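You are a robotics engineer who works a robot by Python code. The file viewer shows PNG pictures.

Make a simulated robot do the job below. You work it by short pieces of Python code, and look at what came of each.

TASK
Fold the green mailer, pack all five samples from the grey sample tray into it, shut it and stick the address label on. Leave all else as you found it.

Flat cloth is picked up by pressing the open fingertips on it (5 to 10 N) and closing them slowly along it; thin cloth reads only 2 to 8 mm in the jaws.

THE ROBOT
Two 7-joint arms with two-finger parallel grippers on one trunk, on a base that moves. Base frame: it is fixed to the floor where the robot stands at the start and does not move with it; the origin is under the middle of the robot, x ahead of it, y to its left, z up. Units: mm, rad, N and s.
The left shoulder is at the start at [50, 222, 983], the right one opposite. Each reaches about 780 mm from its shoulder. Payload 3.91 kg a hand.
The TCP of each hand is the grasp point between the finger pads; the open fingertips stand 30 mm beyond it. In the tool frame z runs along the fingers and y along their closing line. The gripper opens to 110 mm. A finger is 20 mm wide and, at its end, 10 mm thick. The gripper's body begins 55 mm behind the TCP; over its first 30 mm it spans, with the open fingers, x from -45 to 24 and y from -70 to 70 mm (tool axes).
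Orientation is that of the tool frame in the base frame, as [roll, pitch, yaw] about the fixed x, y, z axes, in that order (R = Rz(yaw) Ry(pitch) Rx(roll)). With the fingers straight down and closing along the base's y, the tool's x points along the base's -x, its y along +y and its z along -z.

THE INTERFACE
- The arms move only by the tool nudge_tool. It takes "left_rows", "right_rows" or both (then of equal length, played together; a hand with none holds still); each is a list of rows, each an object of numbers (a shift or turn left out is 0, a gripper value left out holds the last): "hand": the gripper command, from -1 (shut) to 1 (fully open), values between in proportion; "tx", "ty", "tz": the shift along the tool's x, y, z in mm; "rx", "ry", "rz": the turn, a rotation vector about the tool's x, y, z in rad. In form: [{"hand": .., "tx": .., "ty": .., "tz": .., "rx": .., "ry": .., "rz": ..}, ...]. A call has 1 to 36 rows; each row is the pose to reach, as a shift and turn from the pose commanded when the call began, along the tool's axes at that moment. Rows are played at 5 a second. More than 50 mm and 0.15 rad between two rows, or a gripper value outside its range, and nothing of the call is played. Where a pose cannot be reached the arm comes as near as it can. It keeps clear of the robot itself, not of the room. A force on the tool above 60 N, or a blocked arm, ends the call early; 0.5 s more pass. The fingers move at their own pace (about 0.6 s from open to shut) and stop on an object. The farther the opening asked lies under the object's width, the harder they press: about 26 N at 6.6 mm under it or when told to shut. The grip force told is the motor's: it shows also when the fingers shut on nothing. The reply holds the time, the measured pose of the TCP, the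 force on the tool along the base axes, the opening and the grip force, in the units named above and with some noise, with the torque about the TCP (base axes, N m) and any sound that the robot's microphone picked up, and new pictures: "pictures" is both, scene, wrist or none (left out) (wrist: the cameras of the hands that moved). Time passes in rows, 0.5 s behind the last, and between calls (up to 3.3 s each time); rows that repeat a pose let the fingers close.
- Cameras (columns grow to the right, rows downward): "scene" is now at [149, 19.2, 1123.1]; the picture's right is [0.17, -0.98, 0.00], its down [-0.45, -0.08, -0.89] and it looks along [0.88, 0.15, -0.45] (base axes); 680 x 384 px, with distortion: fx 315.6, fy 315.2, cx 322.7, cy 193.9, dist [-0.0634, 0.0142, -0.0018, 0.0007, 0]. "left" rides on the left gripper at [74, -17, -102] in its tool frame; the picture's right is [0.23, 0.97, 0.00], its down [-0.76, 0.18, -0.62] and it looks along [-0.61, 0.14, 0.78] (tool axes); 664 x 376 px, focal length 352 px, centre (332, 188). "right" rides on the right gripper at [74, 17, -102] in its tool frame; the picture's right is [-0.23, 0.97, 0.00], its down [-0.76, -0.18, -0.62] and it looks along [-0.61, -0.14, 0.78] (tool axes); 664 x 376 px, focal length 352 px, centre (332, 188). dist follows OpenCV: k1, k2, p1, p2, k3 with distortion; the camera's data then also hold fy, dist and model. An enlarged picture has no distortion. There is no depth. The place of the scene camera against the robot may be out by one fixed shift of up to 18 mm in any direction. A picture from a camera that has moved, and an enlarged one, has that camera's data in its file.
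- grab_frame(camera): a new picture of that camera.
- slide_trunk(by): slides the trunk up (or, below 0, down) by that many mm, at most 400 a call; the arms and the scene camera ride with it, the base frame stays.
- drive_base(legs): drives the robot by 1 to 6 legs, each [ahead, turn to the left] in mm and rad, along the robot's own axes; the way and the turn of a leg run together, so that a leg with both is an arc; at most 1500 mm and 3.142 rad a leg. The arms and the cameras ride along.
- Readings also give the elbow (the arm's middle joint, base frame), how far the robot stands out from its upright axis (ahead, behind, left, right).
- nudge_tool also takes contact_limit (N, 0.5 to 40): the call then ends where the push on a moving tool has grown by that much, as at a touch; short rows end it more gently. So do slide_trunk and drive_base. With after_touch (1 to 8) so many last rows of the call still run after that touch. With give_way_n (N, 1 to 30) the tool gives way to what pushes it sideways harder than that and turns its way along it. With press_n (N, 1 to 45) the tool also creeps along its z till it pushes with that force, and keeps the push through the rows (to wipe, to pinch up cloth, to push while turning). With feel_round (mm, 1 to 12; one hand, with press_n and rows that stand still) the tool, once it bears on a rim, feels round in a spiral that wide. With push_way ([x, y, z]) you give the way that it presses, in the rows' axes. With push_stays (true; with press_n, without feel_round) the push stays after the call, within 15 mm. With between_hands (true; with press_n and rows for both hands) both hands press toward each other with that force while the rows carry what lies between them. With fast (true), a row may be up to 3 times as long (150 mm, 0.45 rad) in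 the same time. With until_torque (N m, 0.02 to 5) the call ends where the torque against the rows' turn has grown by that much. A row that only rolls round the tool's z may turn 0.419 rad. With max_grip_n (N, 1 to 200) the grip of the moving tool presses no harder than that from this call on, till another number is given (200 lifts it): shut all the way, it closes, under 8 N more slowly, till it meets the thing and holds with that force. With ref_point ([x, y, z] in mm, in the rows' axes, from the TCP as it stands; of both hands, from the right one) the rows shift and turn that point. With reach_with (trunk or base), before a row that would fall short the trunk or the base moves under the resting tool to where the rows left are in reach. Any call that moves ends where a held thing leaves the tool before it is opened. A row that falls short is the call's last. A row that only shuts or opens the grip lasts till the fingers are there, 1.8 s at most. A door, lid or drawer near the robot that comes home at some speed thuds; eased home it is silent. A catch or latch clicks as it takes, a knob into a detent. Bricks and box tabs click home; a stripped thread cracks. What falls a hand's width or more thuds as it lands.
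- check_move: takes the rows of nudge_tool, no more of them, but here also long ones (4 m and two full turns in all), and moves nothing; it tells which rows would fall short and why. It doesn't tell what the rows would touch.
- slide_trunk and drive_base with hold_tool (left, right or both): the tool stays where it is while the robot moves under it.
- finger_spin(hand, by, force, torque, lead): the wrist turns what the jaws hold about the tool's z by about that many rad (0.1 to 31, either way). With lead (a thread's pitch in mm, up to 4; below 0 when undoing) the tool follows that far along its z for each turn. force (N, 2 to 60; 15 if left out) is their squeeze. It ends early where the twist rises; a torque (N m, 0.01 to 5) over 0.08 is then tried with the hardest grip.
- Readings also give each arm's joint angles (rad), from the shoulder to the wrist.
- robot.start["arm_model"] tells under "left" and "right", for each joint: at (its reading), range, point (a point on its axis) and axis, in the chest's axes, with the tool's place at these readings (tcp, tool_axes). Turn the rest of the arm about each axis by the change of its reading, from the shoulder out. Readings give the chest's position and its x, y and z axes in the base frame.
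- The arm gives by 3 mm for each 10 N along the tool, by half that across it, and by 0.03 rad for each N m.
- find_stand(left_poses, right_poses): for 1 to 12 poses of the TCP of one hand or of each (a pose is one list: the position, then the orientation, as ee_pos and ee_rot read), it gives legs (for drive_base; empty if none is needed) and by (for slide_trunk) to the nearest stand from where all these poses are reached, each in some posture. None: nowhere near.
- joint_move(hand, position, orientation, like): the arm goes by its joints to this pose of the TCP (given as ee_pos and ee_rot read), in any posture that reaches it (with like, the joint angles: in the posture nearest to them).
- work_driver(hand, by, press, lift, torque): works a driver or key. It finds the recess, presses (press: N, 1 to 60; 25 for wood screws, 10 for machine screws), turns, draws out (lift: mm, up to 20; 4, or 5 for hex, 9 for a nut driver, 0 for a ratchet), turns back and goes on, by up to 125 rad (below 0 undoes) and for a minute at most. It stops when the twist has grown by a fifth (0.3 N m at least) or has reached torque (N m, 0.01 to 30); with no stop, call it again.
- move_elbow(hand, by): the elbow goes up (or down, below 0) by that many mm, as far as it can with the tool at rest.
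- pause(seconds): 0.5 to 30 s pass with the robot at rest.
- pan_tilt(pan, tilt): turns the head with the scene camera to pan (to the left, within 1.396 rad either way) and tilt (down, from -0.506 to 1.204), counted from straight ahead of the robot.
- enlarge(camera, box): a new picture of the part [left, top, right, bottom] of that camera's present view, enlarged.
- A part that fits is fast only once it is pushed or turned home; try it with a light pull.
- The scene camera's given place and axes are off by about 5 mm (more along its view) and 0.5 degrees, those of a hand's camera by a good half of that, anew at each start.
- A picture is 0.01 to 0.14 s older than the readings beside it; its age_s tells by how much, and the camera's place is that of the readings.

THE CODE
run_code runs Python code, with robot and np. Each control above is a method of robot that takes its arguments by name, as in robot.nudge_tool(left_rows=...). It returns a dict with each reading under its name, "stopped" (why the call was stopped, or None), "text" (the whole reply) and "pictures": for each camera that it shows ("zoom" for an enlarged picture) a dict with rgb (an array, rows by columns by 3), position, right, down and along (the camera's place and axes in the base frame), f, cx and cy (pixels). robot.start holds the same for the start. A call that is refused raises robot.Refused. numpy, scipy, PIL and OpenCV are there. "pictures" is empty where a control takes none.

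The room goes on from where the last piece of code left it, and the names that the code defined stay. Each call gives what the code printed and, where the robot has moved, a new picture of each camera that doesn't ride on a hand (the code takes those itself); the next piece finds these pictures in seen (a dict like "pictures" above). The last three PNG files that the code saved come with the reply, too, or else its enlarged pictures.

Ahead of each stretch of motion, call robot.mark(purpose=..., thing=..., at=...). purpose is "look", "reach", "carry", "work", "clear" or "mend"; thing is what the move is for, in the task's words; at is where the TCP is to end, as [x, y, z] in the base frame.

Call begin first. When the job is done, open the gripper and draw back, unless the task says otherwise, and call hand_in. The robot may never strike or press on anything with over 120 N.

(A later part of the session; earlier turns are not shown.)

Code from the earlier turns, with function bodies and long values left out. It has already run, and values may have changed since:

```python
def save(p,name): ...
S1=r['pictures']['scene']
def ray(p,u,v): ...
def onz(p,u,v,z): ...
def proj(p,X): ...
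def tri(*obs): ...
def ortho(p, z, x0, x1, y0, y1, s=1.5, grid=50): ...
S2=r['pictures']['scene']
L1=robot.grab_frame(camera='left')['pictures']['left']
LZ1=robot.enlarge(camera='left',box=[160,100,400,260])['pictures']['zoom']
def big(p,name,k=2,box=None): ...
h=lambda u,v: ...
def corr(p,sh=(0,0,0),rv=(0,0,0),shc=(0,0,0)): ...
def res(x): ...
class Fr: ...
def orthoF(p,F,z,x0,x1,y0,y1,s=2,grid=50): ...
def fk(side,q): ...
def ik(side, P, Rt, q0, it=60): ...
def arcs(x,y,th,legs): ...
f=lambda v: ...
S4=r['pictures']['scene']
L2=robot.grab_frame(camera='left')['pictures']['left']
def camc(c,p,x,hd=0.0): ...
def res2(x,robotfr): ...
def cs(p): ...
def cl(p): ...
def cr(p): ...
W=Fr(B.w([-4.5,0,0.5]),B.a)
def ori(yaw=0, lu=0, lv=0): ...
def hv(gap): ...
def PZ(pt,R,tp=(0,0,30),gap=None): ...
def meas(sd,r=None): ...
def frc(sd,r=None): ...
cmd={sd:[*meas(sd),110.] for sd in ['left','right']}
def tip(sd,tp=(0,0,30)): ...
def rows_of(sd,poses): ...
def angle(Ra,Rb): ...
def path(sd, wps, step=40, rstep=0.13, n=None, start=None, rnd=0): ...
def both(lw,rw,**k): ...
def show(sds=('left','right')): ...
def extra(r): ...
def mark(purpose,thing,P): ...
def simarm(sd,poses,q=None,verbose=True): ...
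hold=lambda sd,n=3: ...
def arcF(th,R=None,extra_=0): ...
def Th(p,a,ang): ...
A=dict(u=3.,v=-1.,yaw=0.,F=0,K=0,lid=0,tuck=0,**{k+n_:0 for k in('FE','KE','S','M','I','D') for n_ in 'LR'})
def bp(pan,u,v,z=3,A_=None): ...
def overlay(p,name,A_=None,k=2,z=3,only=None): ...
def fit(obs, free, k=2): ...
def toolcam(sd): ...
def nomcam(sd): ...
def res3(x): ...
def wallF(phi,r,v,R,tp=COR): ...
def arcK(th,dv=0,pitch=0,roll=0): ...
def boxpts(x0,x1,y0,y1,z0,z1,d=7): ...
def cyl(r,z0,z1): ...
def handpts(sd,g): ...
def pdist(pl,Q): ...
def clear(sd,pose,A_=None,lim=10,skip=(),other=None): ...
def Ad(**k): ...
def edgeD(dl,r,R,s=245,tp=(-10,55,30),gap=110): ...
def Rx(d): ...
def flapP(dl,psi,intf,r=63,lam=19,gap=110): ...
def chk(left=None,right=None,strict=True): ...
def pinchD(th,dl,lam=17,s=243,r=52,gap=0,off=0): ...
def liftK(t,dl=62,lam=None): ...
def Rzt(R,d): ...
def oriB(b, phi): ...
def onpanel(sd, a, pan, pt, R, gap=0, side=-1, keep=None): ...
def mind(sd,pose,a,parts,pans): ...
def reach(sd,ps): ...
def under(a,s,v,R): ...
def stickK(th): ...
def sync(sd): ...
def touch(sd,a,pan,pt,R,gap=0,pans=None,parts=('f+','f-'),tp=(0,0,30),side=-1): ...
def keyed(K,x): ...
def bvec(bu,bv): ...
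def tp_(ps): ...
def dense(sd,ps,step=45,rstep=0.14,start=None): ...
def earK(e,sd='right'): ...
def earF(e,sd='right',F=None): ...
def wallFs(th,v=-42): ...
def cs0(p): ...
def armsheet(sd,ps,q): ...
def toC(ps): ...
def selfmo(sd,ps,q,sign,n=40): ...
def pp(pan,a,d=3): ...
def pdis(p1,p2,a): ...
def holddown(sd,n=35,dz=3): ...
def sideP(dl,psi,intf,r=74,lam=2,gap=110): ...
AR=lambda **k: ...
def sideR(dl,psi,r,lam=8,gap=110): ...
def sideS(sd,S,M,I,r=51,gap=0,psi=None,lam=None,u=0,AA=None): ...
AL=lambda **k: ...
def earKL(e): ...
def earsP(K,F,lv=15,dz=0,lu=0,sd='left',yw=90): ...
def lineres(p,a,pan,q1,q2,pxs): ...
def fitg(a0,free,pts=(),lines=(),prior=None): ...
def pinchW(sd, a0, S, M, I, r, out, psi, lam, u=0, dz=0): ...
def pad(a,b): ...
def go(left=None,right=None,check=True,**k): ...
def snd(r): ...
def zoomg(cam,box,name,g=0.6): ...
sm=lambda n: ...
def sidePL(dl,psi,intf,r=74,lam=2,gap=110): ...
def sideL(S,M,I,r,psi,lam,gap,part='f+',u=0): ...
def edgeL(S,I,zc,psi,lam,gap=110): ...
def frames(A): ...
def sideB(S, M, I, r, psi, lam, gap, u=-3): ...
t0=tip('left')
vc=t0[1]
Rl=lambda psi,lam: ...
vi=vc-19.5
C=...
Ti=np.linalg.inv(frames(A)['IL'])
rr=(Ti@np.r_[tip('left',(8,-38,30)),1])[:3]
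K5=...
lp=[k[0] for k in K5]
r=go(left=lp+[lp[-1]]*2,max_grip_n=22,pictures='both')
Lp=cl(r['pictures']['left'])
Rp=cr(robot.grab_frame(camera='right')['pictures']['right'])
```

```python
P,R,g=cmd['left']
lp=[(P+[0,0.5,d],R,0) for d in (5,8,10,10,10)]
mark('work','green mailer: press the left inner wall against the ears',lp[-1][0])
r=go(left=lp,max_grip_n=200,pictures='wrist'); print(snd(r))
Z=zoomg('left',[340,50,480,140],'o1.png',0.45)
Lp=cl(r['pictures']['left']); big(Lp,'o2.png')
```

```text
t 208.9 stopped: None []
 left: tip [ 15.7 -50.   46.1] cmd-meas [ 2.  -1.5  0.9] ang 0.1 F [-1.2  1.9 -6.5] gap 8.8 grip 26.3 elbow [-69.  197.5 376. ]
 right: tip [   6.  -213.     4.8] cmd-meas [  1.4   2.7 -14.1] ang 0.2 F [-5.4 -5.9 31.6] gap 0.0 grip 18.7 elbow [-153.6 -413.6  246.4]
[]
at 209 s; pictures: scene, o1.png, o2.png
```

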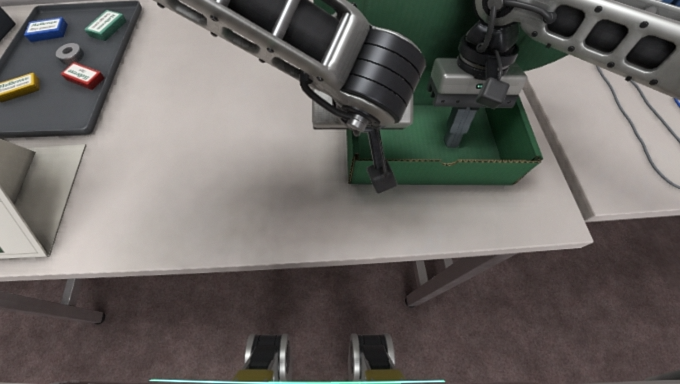

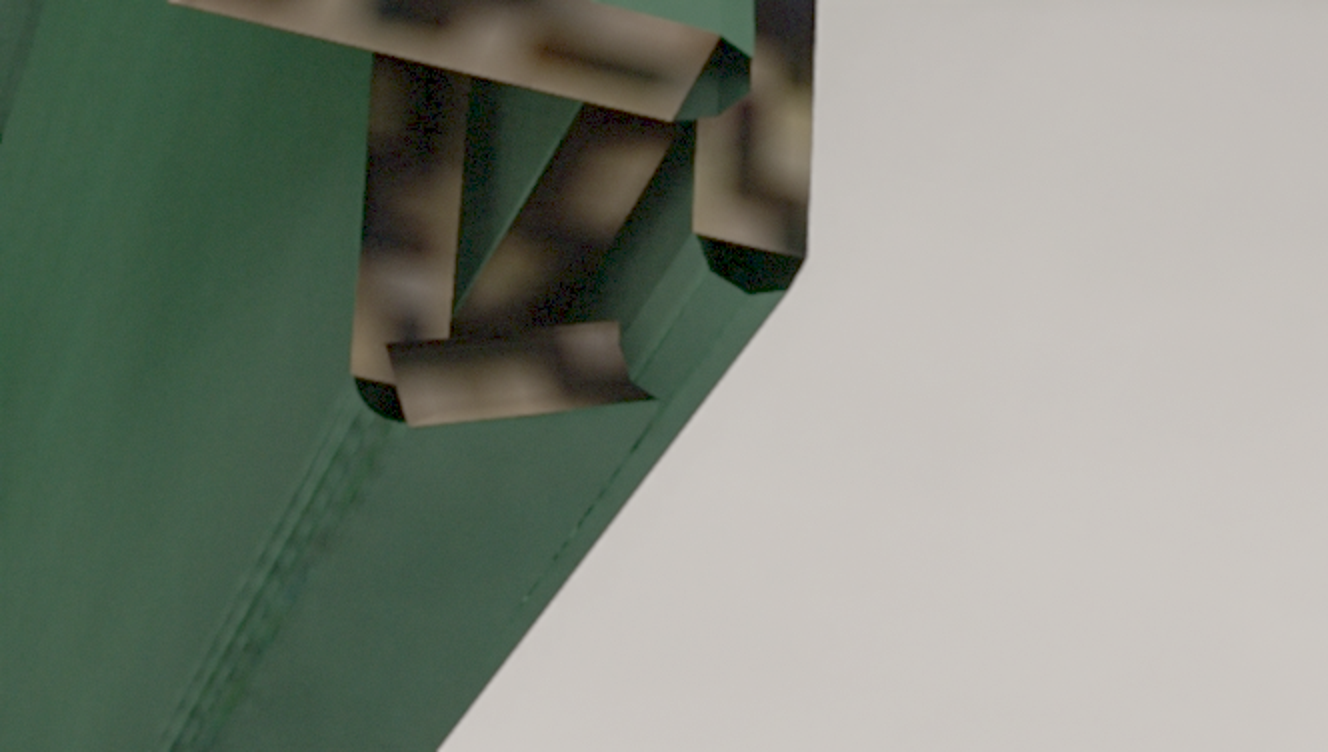

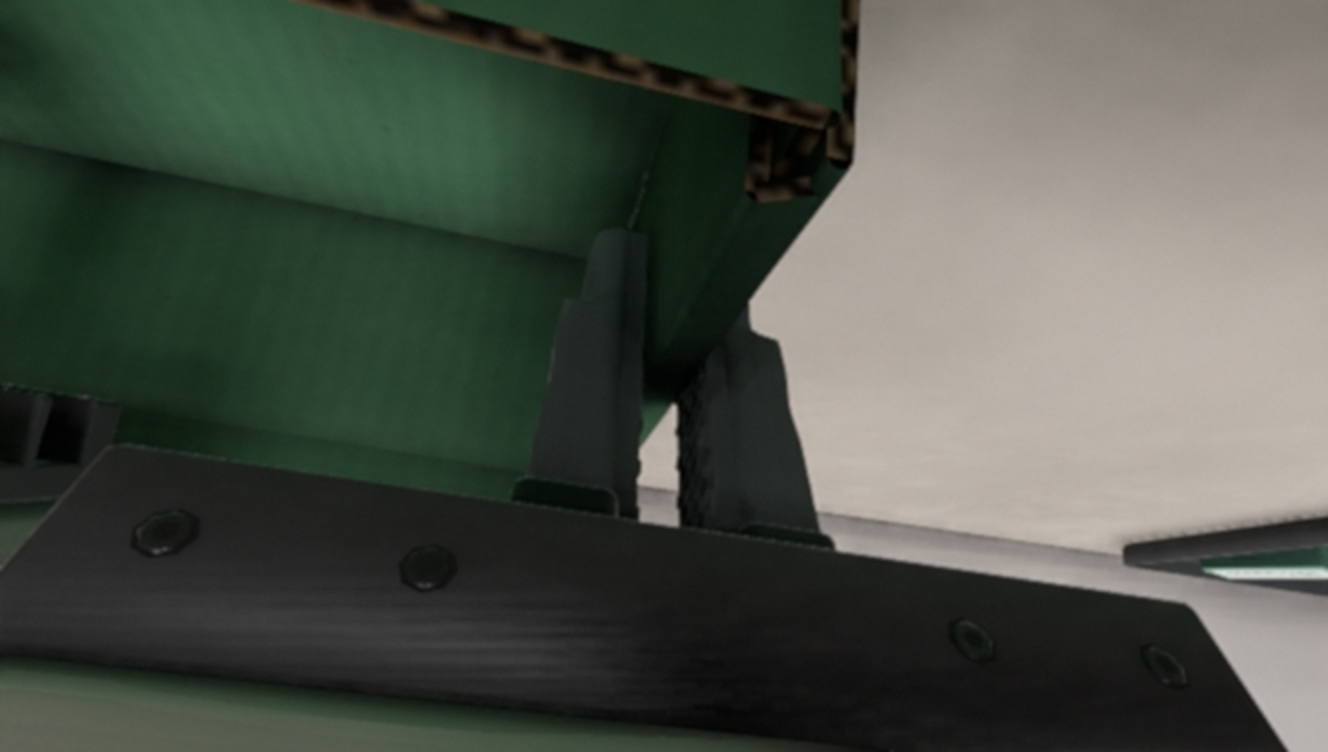

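```python
vc=-50.5
lp=[PZ([u,vc+dv,z],Rl(ps_,lam),gap=g) for u,dv,z,ps_,lam,g in [(17,0,41,0,32,0),(17,0,33,0,33,0),(17.5,0,25,0,34,0),(17.5,1.5,19,-3,35,8),(18,4,15,-7,35,13),(18,7,11,-11,35,17),(18,7,5,-11,35,17),(18,7,0,-11,35,17),(18,7,-1.5,-11,35,17),(18,7,-1.5,-11,35,17)]]
mark('work','green mailer: press the left inner wall down',lp[-1][0])
r=go(left=lp,max_grip_n=13,pictures='wrist'); print(snd(r))
Z=zoomg('left',[330,150,470,240],'o1.png',0.45)
Zr=zoomg('right',[580,100,664,220],'o2.png',0.5)
```

```text
t 211.1 stopped: None ['heard: click, click']
 left: tip [ 16.1 -45.5  16.1] cmd-meas [  1.1   1.3 -18.3] ang 2.4 F [-3.2  7.1 42. ] gap 19.2 grip 8.4 elbow [-72.9 166.8 342.4]
 right: tip [   6.  -212.9    4.7] cmd-meas [  1.7   2.6 -14.1] ang 0.6 F [-0.2 -7.6 30.6] gap 0.0 grip 19.1 elbow [-150.8 -414.7  245.9]
['heard: click, click']
at 211 s; pictures: scene, o1.png, o2.png
```

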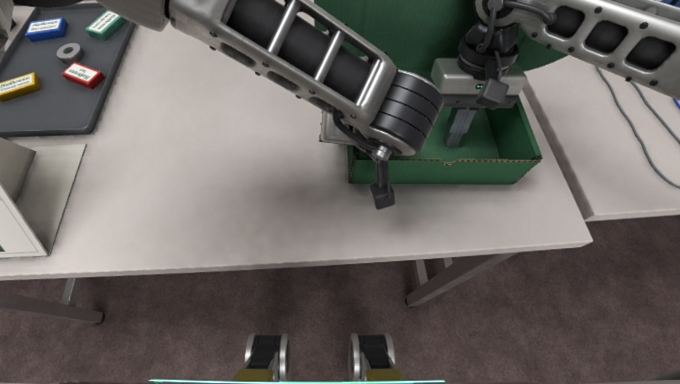

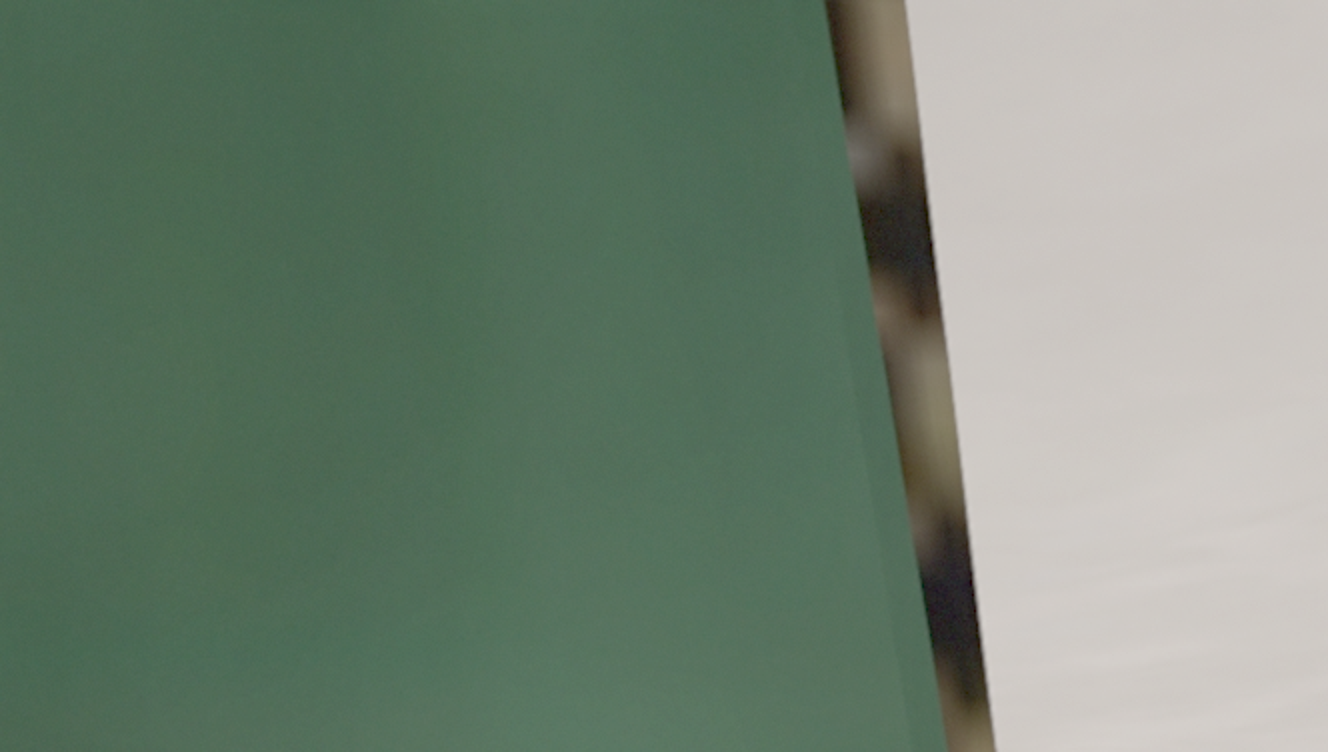

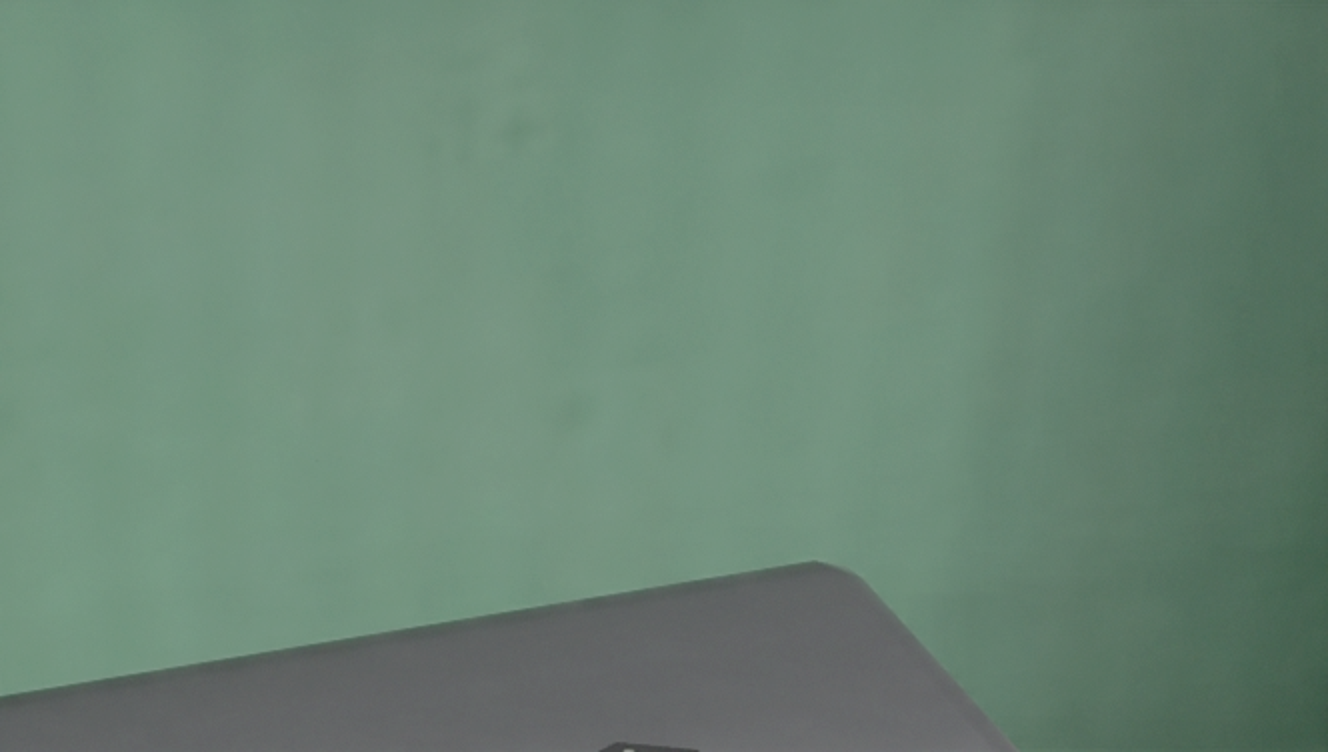

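```python
A.update(SL=90,ML=90,IL=90,KEL=90,FEL=90,K=85,F=84,lid=8,u=11,v=-173)
sync('right'); P,R,g=cmd['right']; tc=tp_(cmd['right']); print(tc)
vw=A['v']-122.3
s0=PZ([tc[0],tc[1],8],R,gap=0)
rw=[PZ([4,-222,50],ori(0,2,0),gap=0),PZ([2,-245,92],ori(0,-12,0),gap=8),PZ([6,vw+3,96],ori(0,-24,0),gap=30),PZ([11,vw,72],ori(0,-29,0),gap=30),PZ([14,vw,44],ori(0,-32,0),gap=30)]
R_=[PZ([tc[0],tc[1],0],R,gap=0),s0]+path('right',rw,step=28,start=s0,rnd=0.5)
P,R,g=cmd['left']; L_=[(P+[0,-0.5,5],R,g),(P+[0,-1,10],R,g)]
for p in R_: print(tp_(p).round(),round(p[2]),clear('right',p,lim=6,other=L_[-1]))
mark('reach','green mailer: right inner wall, to press its tabs home',R_[-1][0])
r=go(L_,R_,pictures='both'); print(snd(r))
Rp=cr(r['pictures']['right']); overlay(Rp,'o2.png',only=['IR','SR','MR','base','F'],z=0)
Z=zoomg('right',[225,20,385,140],'o1.png',0.5)
```

```text
[   5.8 -209.9   -9. ]
[   6. -210.    0.] 0 ['f+-table -2', 'f+-base -1', 'f--table -2', 'f--base -1', 'wrist-lid -1', 'wrist-tuck -1']
[   6. -210.    8.] 0 ['f+-table 6', 'f+-base 3', 'f--table 6', 'f--base 3', 'wrist-lid -1', 'wrist-tuck -1']
[   5. -217.   31.] 0 ['wrist-tuck 3']
[   4. -224.   54.] 1 []
[   3. -235.   74.] 5 []
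[   3. -249.   90.] 9 []
[   4. -272.   94.] 21 []
[   7. -291.   90.] 30 []
[  11. -295.   68.] 30 []
[  14. -295.   44.] 30 []
t 214.2 stopped: None []
 left: tip [ 16.3 -45.5  16.4] cmd-meas [ 0.9  0.4 -8.6] ang 2.3 F [-5.   5.8 22.5] gap 19.1 grip 9.0 elbow [-72.2 170.6 347.5]
 right: tip [  13.7 -296.8   42. ] cmd-meas [-0.1  1.6  1.7] ang 1.0 F [-0.6  0.2  1.1] gap 29.8 grip 0.1 elbow [-290.7 -507.9  286.2]
[]
at 214 s; pictures: scene, o2.png, o1.png
```

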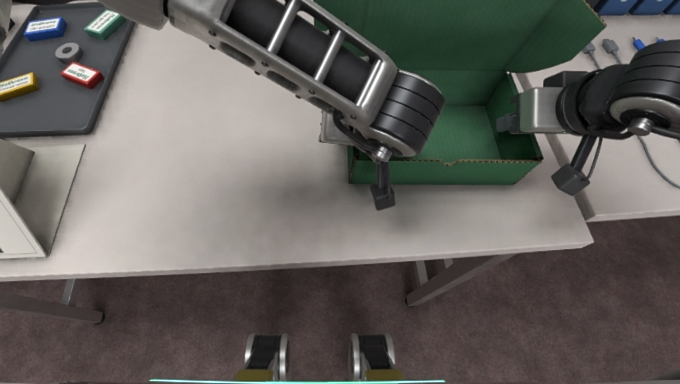

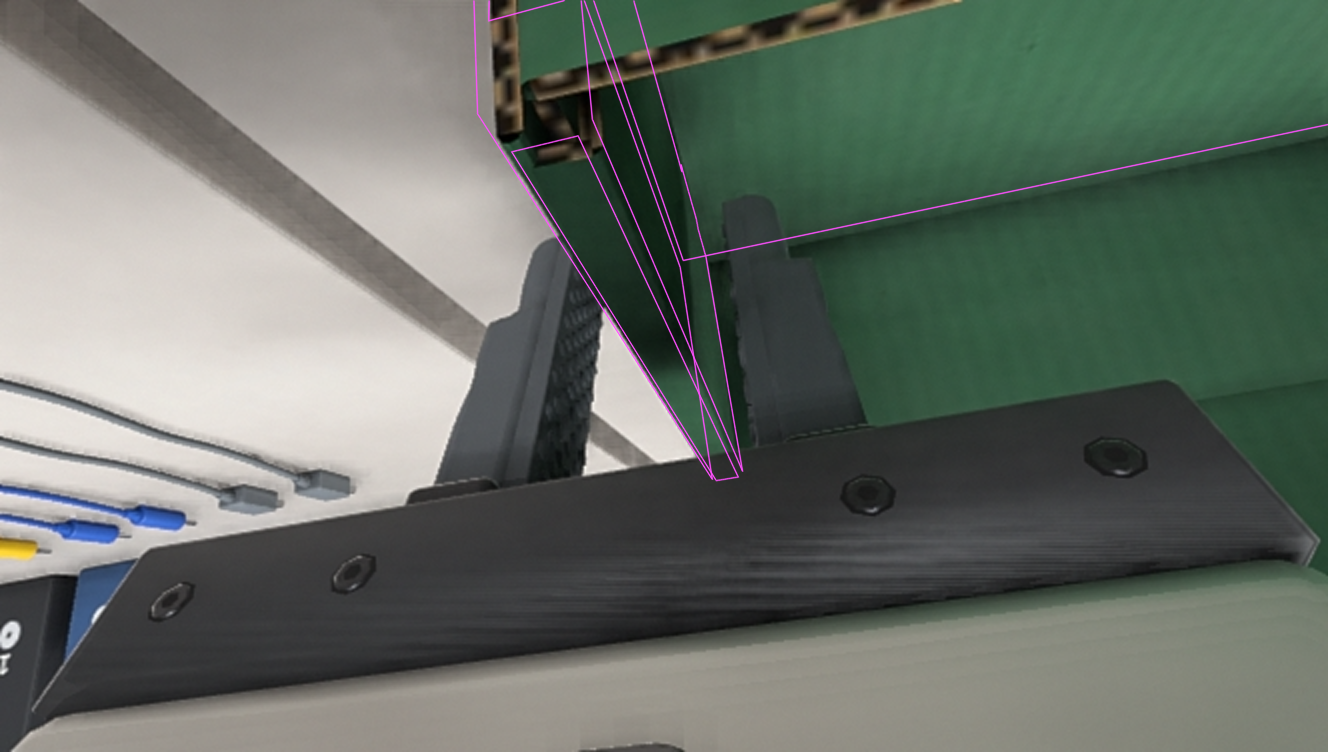

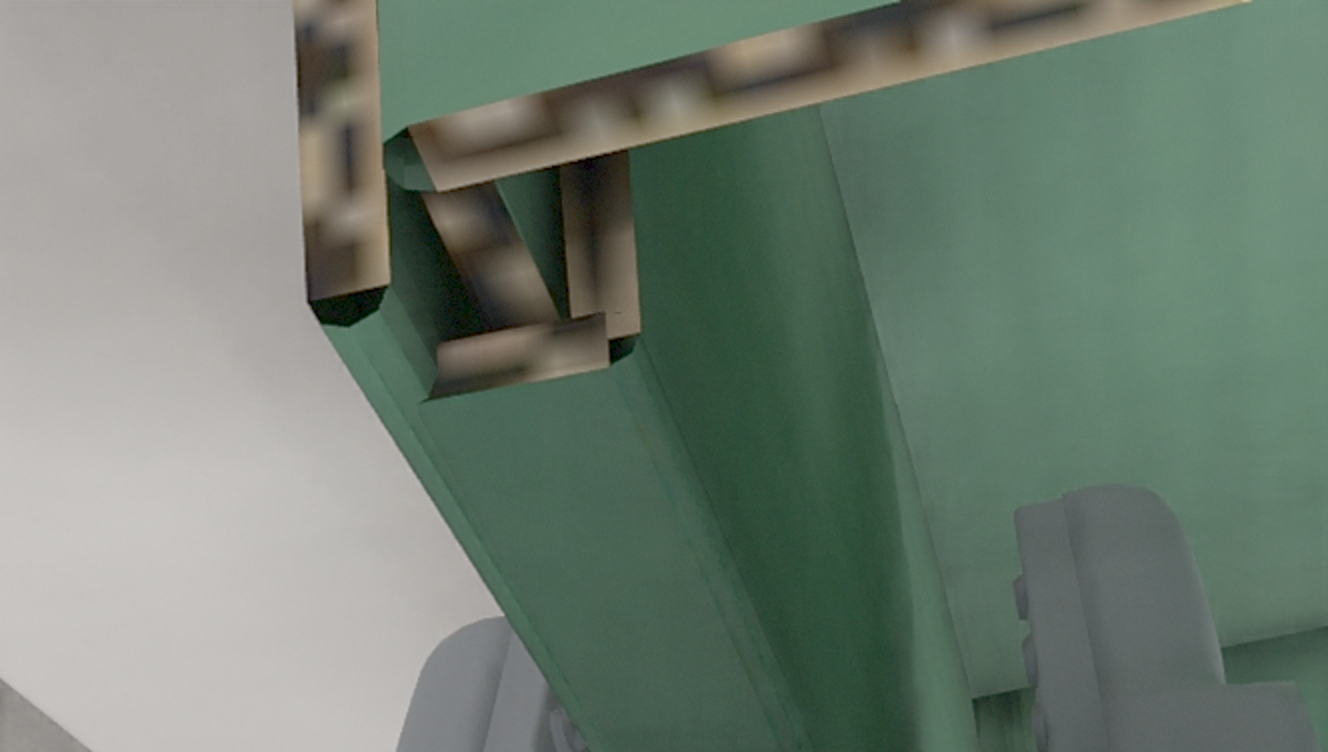

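```python
sync('right'); vc=-295.0
Rr=lambda psi,lam: Rx(psi)@ori(A['yaw'],-lam,0)
rp=[PZ([u,vc-dv,z],Rr(ps_,lam),gap=g) for u,dv,z,ps_,lam,g in [(16,1.5,34,-2,33,26),(17.5,3.5,26,-5,34,22),(18.5,5.5,20,-8,35,19),(19,7.5,17,-11,35,15),(19,7.5,13,-11,35,15),(19,7.5,5,-11,35,15),(19,7.5,-1,-11,35,15),(19,7.5,-3,-11,35,15),(19,7.5,-3,-11,35,15)]]
mark('work','green mailer: press the right inner wall down',rp[-1][0])
r=go(right=rp,max_grip_n=16,pictures='wrist'); print(snd(r))
Z=zoomg('right',[215,170,345,260],'o1.png',0.5)
```

```text
t 216.1 stopped: None []
 left: tip [ 16.5 -45.8  16.6] cmd-meas [ 0.8  0.6 -8.7] ang 2.2 F [ 0.1  2.3 20.9] gap 18.7 grip 8.6 elbow [-72.1 167.4 349.4]
 right: tip [  16.6 -299.6   17.5] cmd-meas [  2.4  -2.1 -20.7] ang 1.6 F [-6.6 -5.  45.3] gap 18.0 grip 12.4 elbow [-272.3 -499.   267.8]
[]
at 216 s; pictures: scene, o1.png
```

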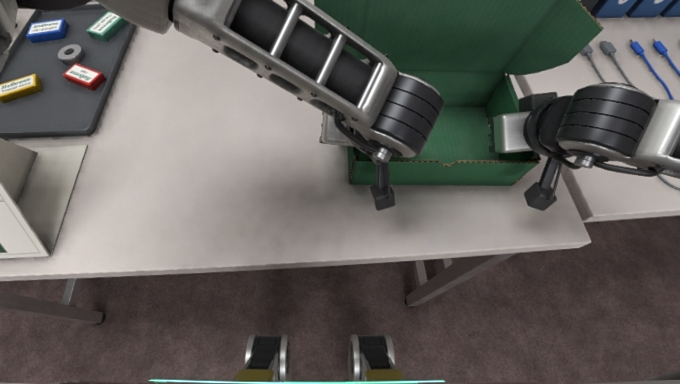

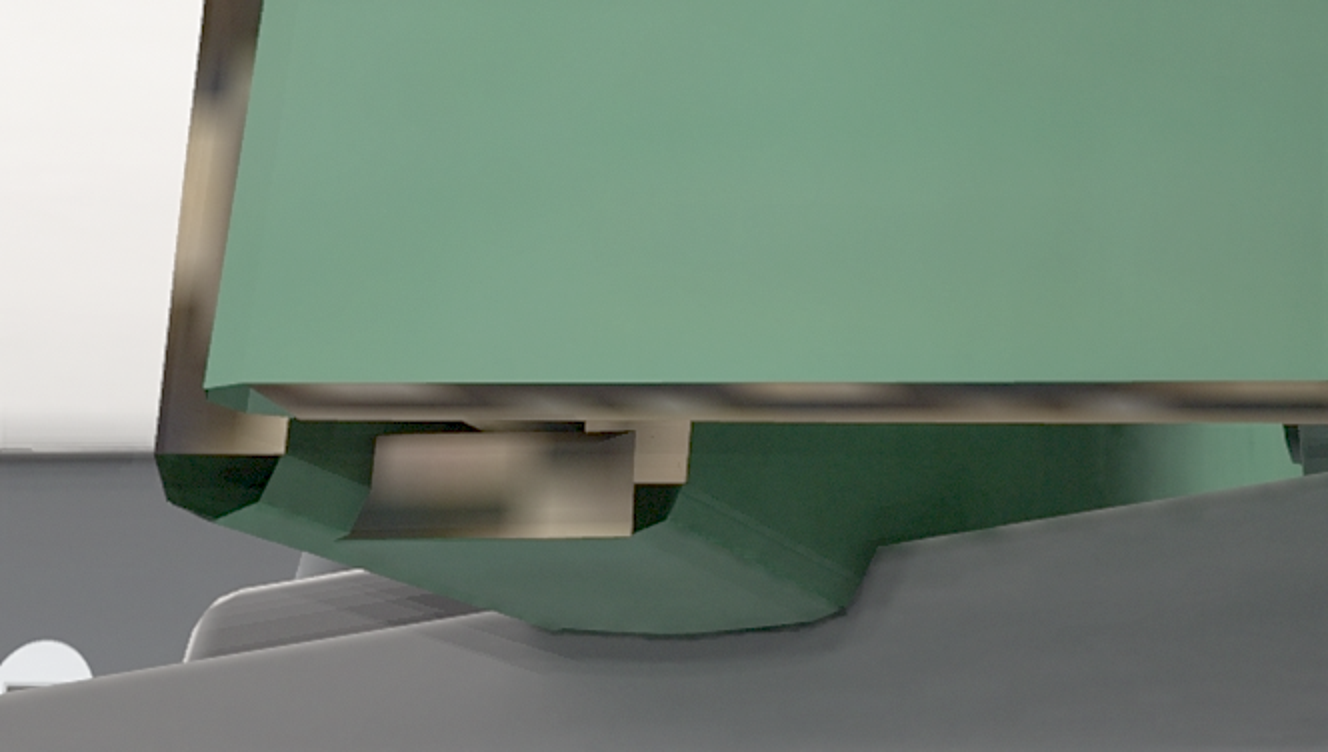

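```python
Lp=cl(robot.grab_frame(camera='left')['pictures']['left']); big(Lp,'o2.png')
Z=zoomg('left',[320,200,450,290],'o1.png',0.45)
Z=zoomg('scene',[470,80,550,190],'o3.png',0.55)
```

```text
at 216 s; pictures: o2.png, o1.png, o3.png
```

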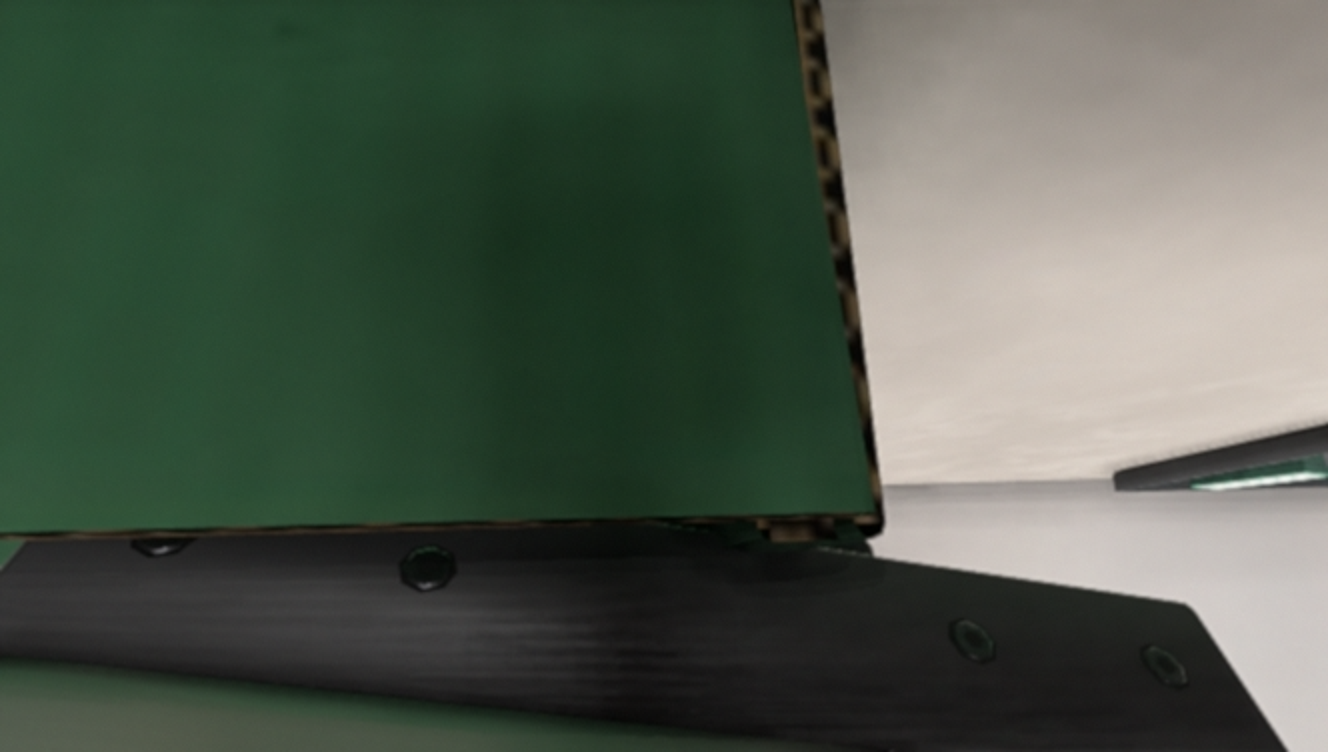

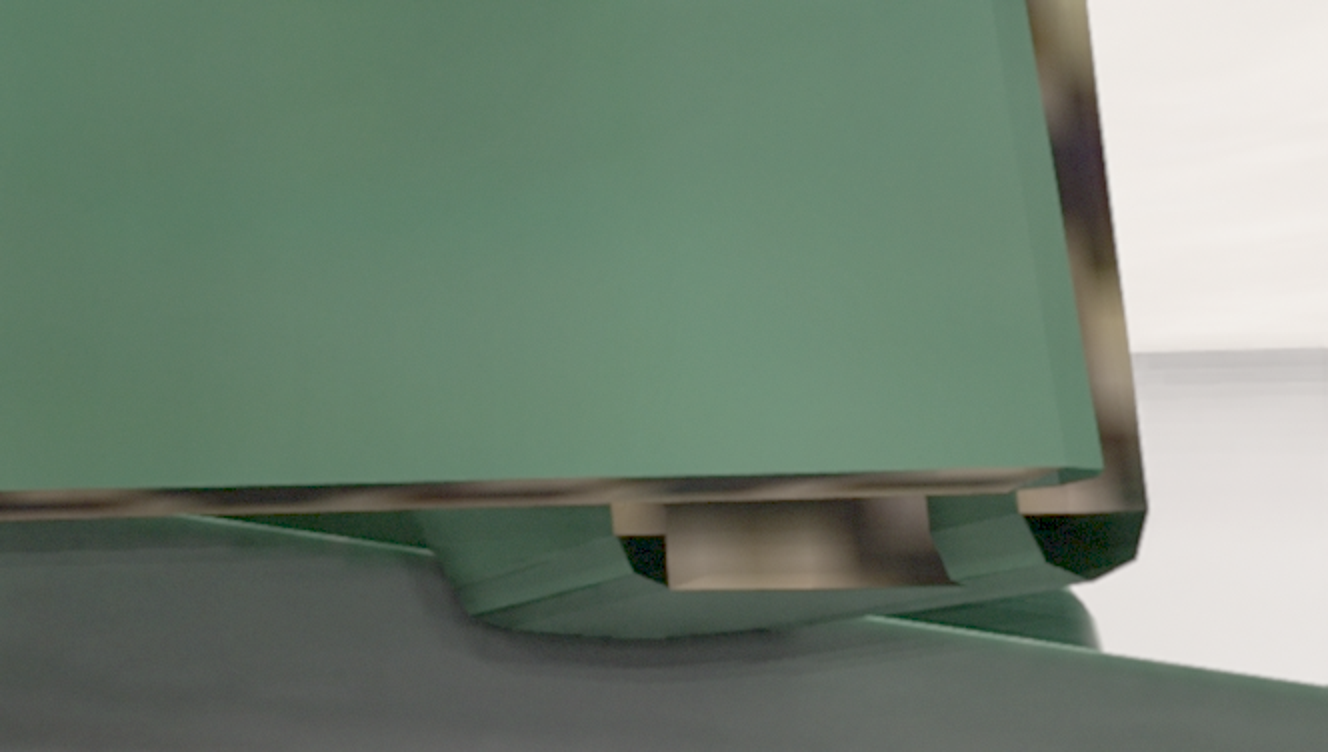

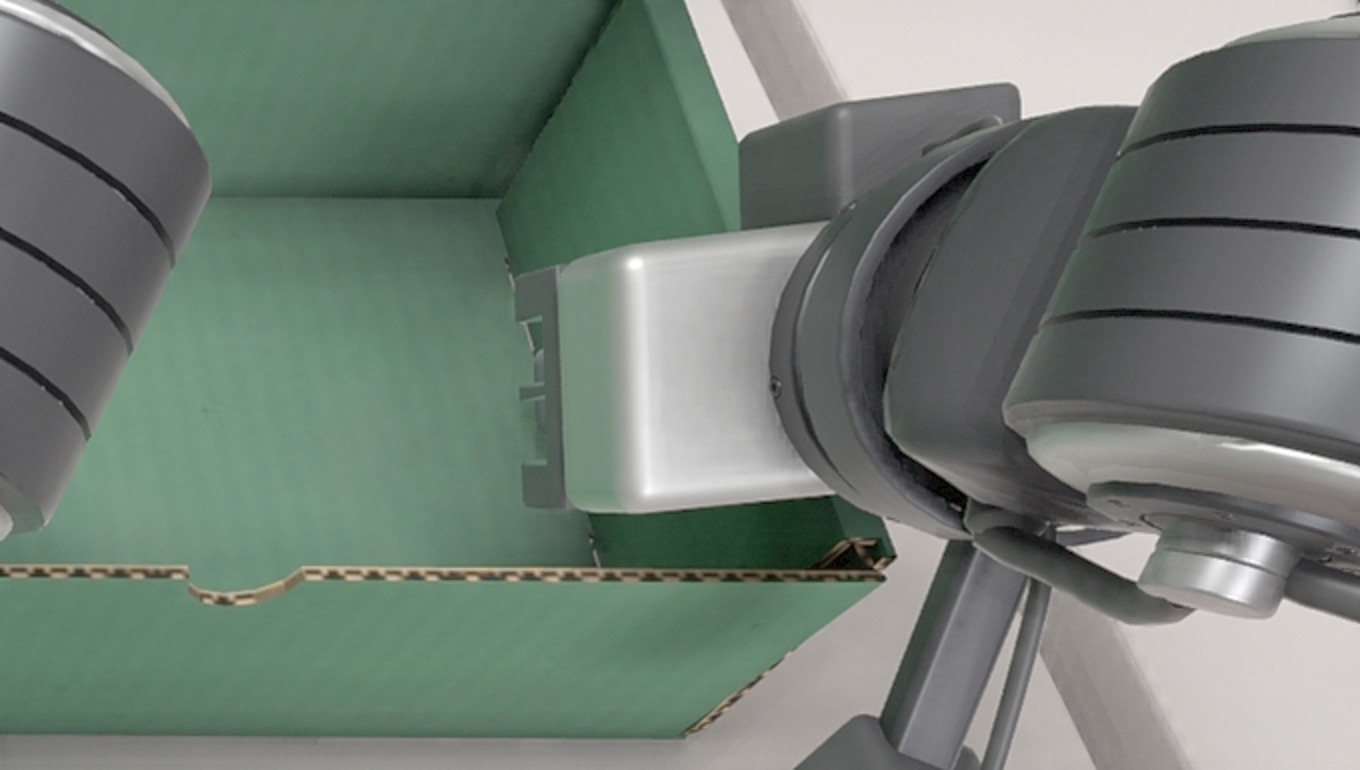

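```python
for nm in ('L1','L2','S4','T4'):
    p=globals()[nm]; print(nm,p['rgb'].shape,W.l(p['position']),p['f'])
big(L1,'o1.png'); big(L2,'o2.png'); big(S4,'o3.png')
```

```text
L1 (376, 664, 3) [-382.1  288.3  501.6] 352.4
L2 (376, 664, 3) [-118.   144.3  501.9] 352.4
S4 (384, 680, 3) [-302.1    0.3  404.7] 315.6
T4 (385, 680, 3) [-302.1    0.3  404.7] 798.7
at 216 s; pictures: o1.png, o2.png, o3.png
```

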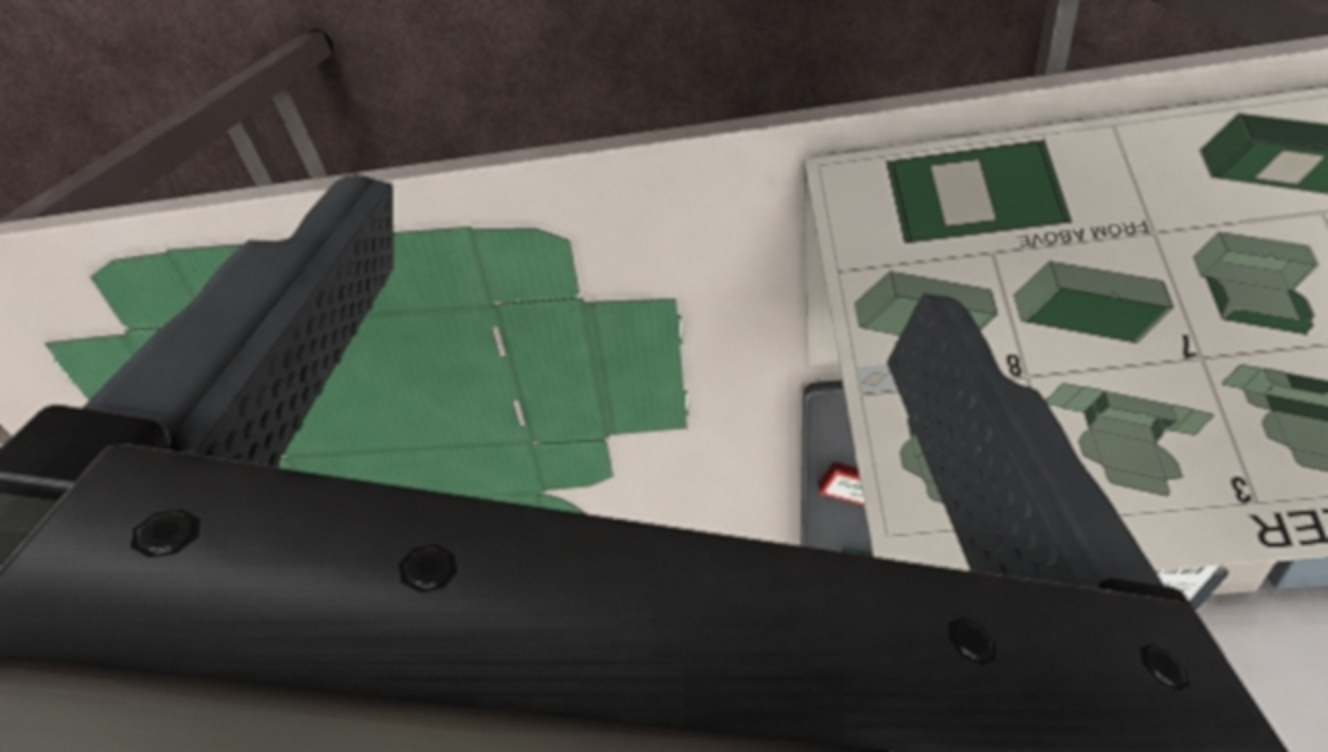

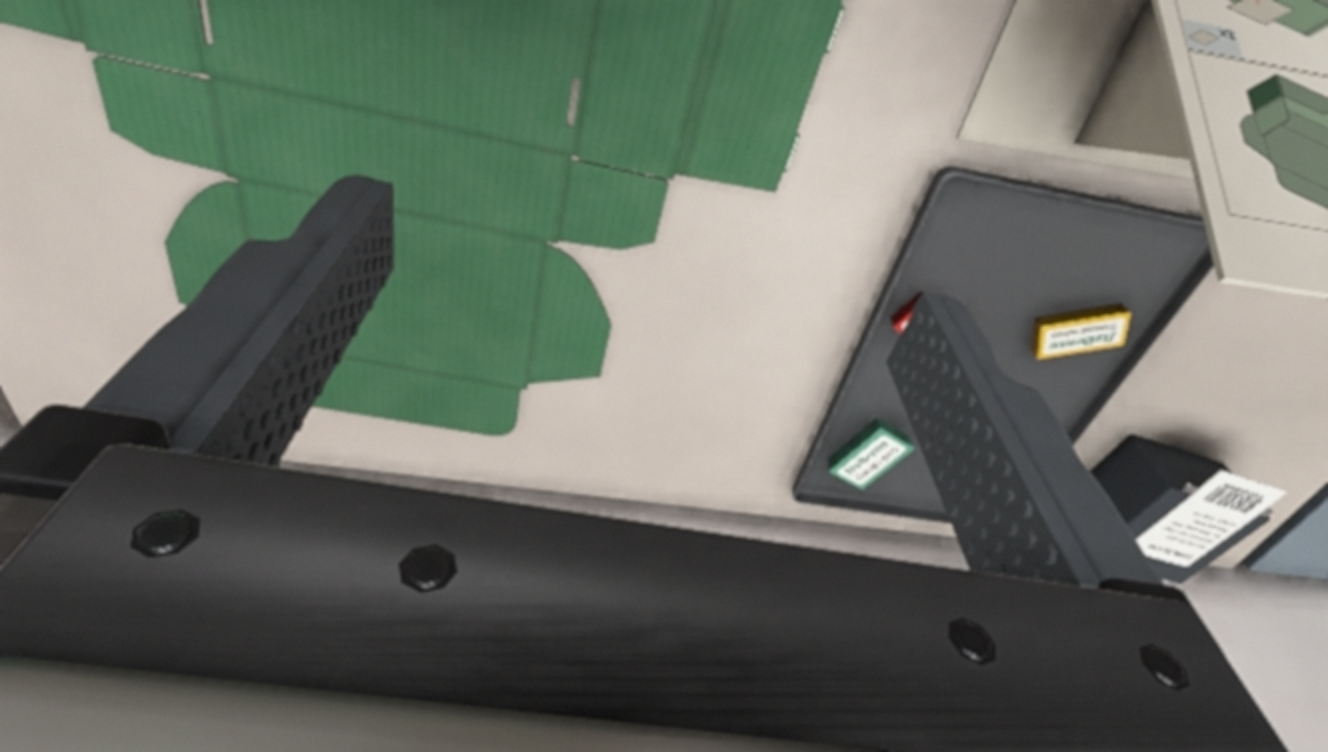

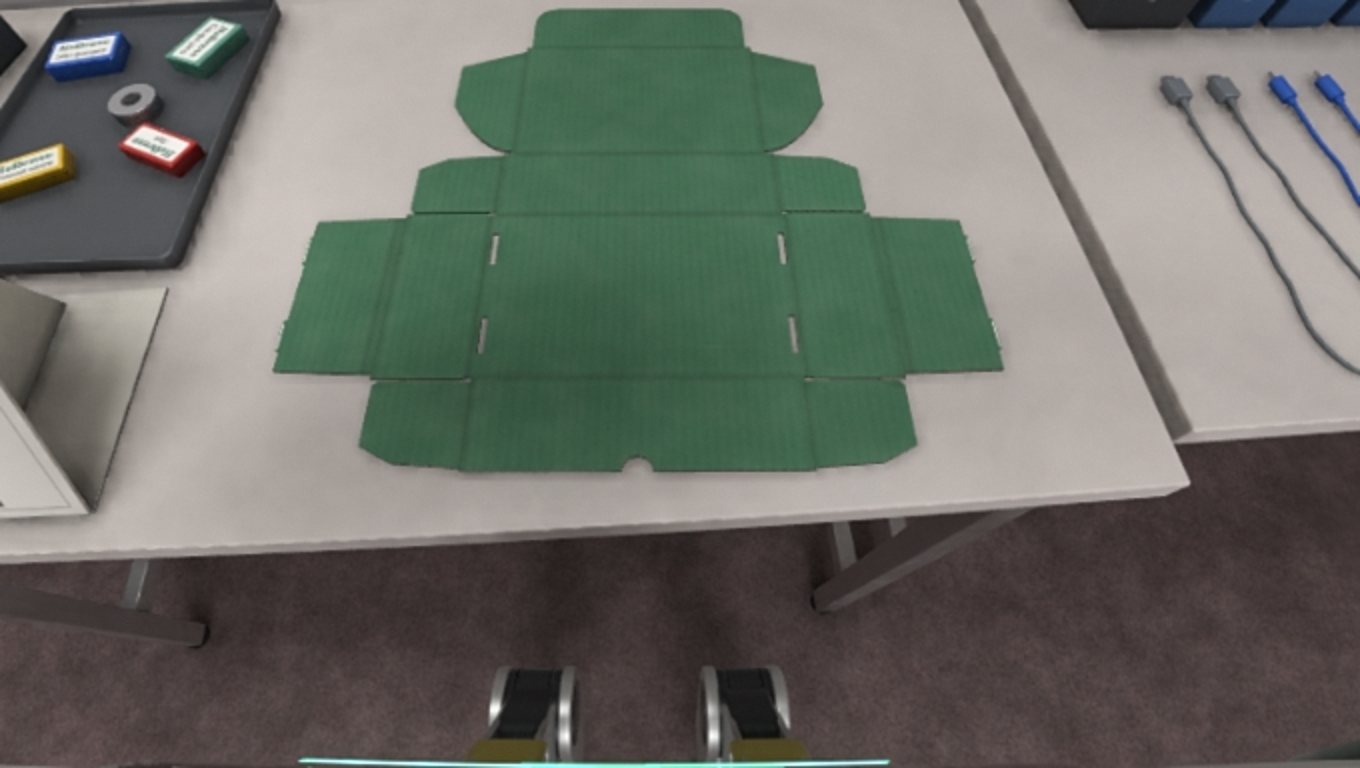

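```python
pics=[(k,v) for k,v in globals().items() if isinstance(v,dict) and 'rgb' in v and 'position' in v]
for k,v in pics: print(k,W.l(v['position']).round(),(W.R.T@np.array(v['along'])).round(2),round(v['f']))
zt=W.w([0,0,0])[2]; print(zt)
S4c=cs(S4)
for nm,px,z in [('footL',(205,635),30),('footL far',(0,595),40),('footR',(820,600),30),('wheelL',(535,668),120),('wheelR',(745,668),120)]:
    print(nm,W.l(onz(S4c,*h(*px),z)).round())
save(robot.start['pictures']['scene'],'o1.png')
```

```text
p [-302.    0.  405.] [ 0.5 -0.  -0.9] 799
Z0 [-561.  216.  264.] [ 0.9 -0.1 -0.5] 675
S0 [-561.  216.  264.] [ 0.9 -0.1 -0.5] 316
S1 [-576.  288.  264.] [ 0.8  0.5 -0.5] 316
L0 [-383.  290.  303.] [ 0.6 -0.1 -0.8] 352
LZ [-383.  290.  303.] [ 0.6 -0.1 -0.8] 975
S2 [-568.  246.  445.] [ 0.8  0.1 -0.6] 316
L1 [-382.  288.  502.] [ 0.6 -0.1 -0.8] 352
Z2 [-116. -115.  125.] [ 0.9 -0.1 -0.5] 1893
LZ1 [-382.  288.  502.] [ 0.6 -0.1 -0.8] 828
S3 [-601.  209.  405.] [ 0.4 -0.1 -0.9] 316
S4 [-302.    0.  405.] [ 0.5 -0.  -0.9] 316
Z4 [-302.    0.  405.] [ 0.5 -0.  -0.9] 520
T4 [-302.    0.  405.] [ 0.5 -0.  -0.9] 799
L2 [-118.  144.  502.] [ 0.6  0.1 -0.8] 352
R2 [-120. -146.  471.] [ 0.6 -0.1 -0.8] 352
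Zc [-303.    1.  406.] [ 0.5 -0.  -0.9] 527
Rz_ [-116. -129.  154.] [ 0.2  0.6 -0.8] 662
Rp [-116. -280.  121.] [ 0.9 -0.1 -0.4] 352
z [-298.   -1.  414.] [ 0.5 -0.  -0.9] 741
Lp [-117.  -74.   80.] [ 0.9  0.2 -0.3] 352
Zd [-305.   -0.  409.] [ 0.5 -0.  -0.9] 891
zd [-297.   -3.  414.] [ 0.5 -0.  -0.9] 891
Ze [-306.    2.  408.] [ 0.5 -0.  -0.9] 741
r_ [-111.  -53.  198.] [ 0.8 -0.2 -0.5] 352
Ze2 [-306.    2.  408.] [ 0.5 -0.  -0.9] 741
Sx [-297.   -2.  417.] [ 0.5 -0.  -0.9] 316
Z [-299.   -0.  416.] [ 0.5 -0.  -0.9] 1065
Zs [-295.   -2.  413.] [ 0.5 -0.  -0.9] 1841
Z3 [-295.   -2.  413.] [ 0.5 -0.  -0.9] 848
Zs2 [-298.   -3.  414.] [ 0.5 -0.  -0.9] 1313
Zr [ -35. -194.  152.] [ 0.4 -0.1 -0.9] 1104
859.0
footL [-186.  835. -829.]
footL far [-123. 1273. -819.]
footR [-118. -335. -829.]
wheelL [-239.  185. -739.]
wheelR [-241. -170. -739.]
at 216 s; pictures: o1.png
```

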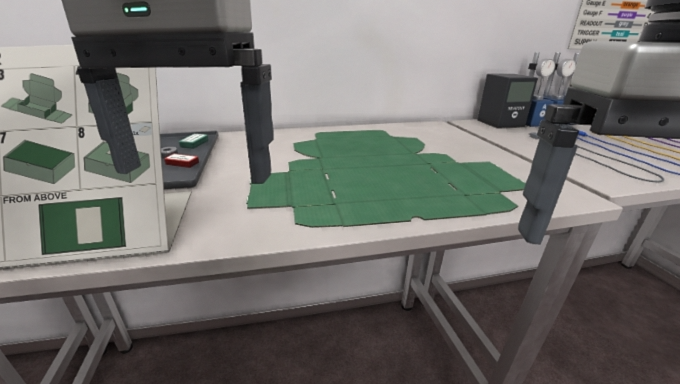

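```python
big(S1,'o1.png'); big(S2,'o2.png'); big(LZ1,'o3.png')
```

```text
at 216 s; pictures: o1.png, o2.png, o3.png
```

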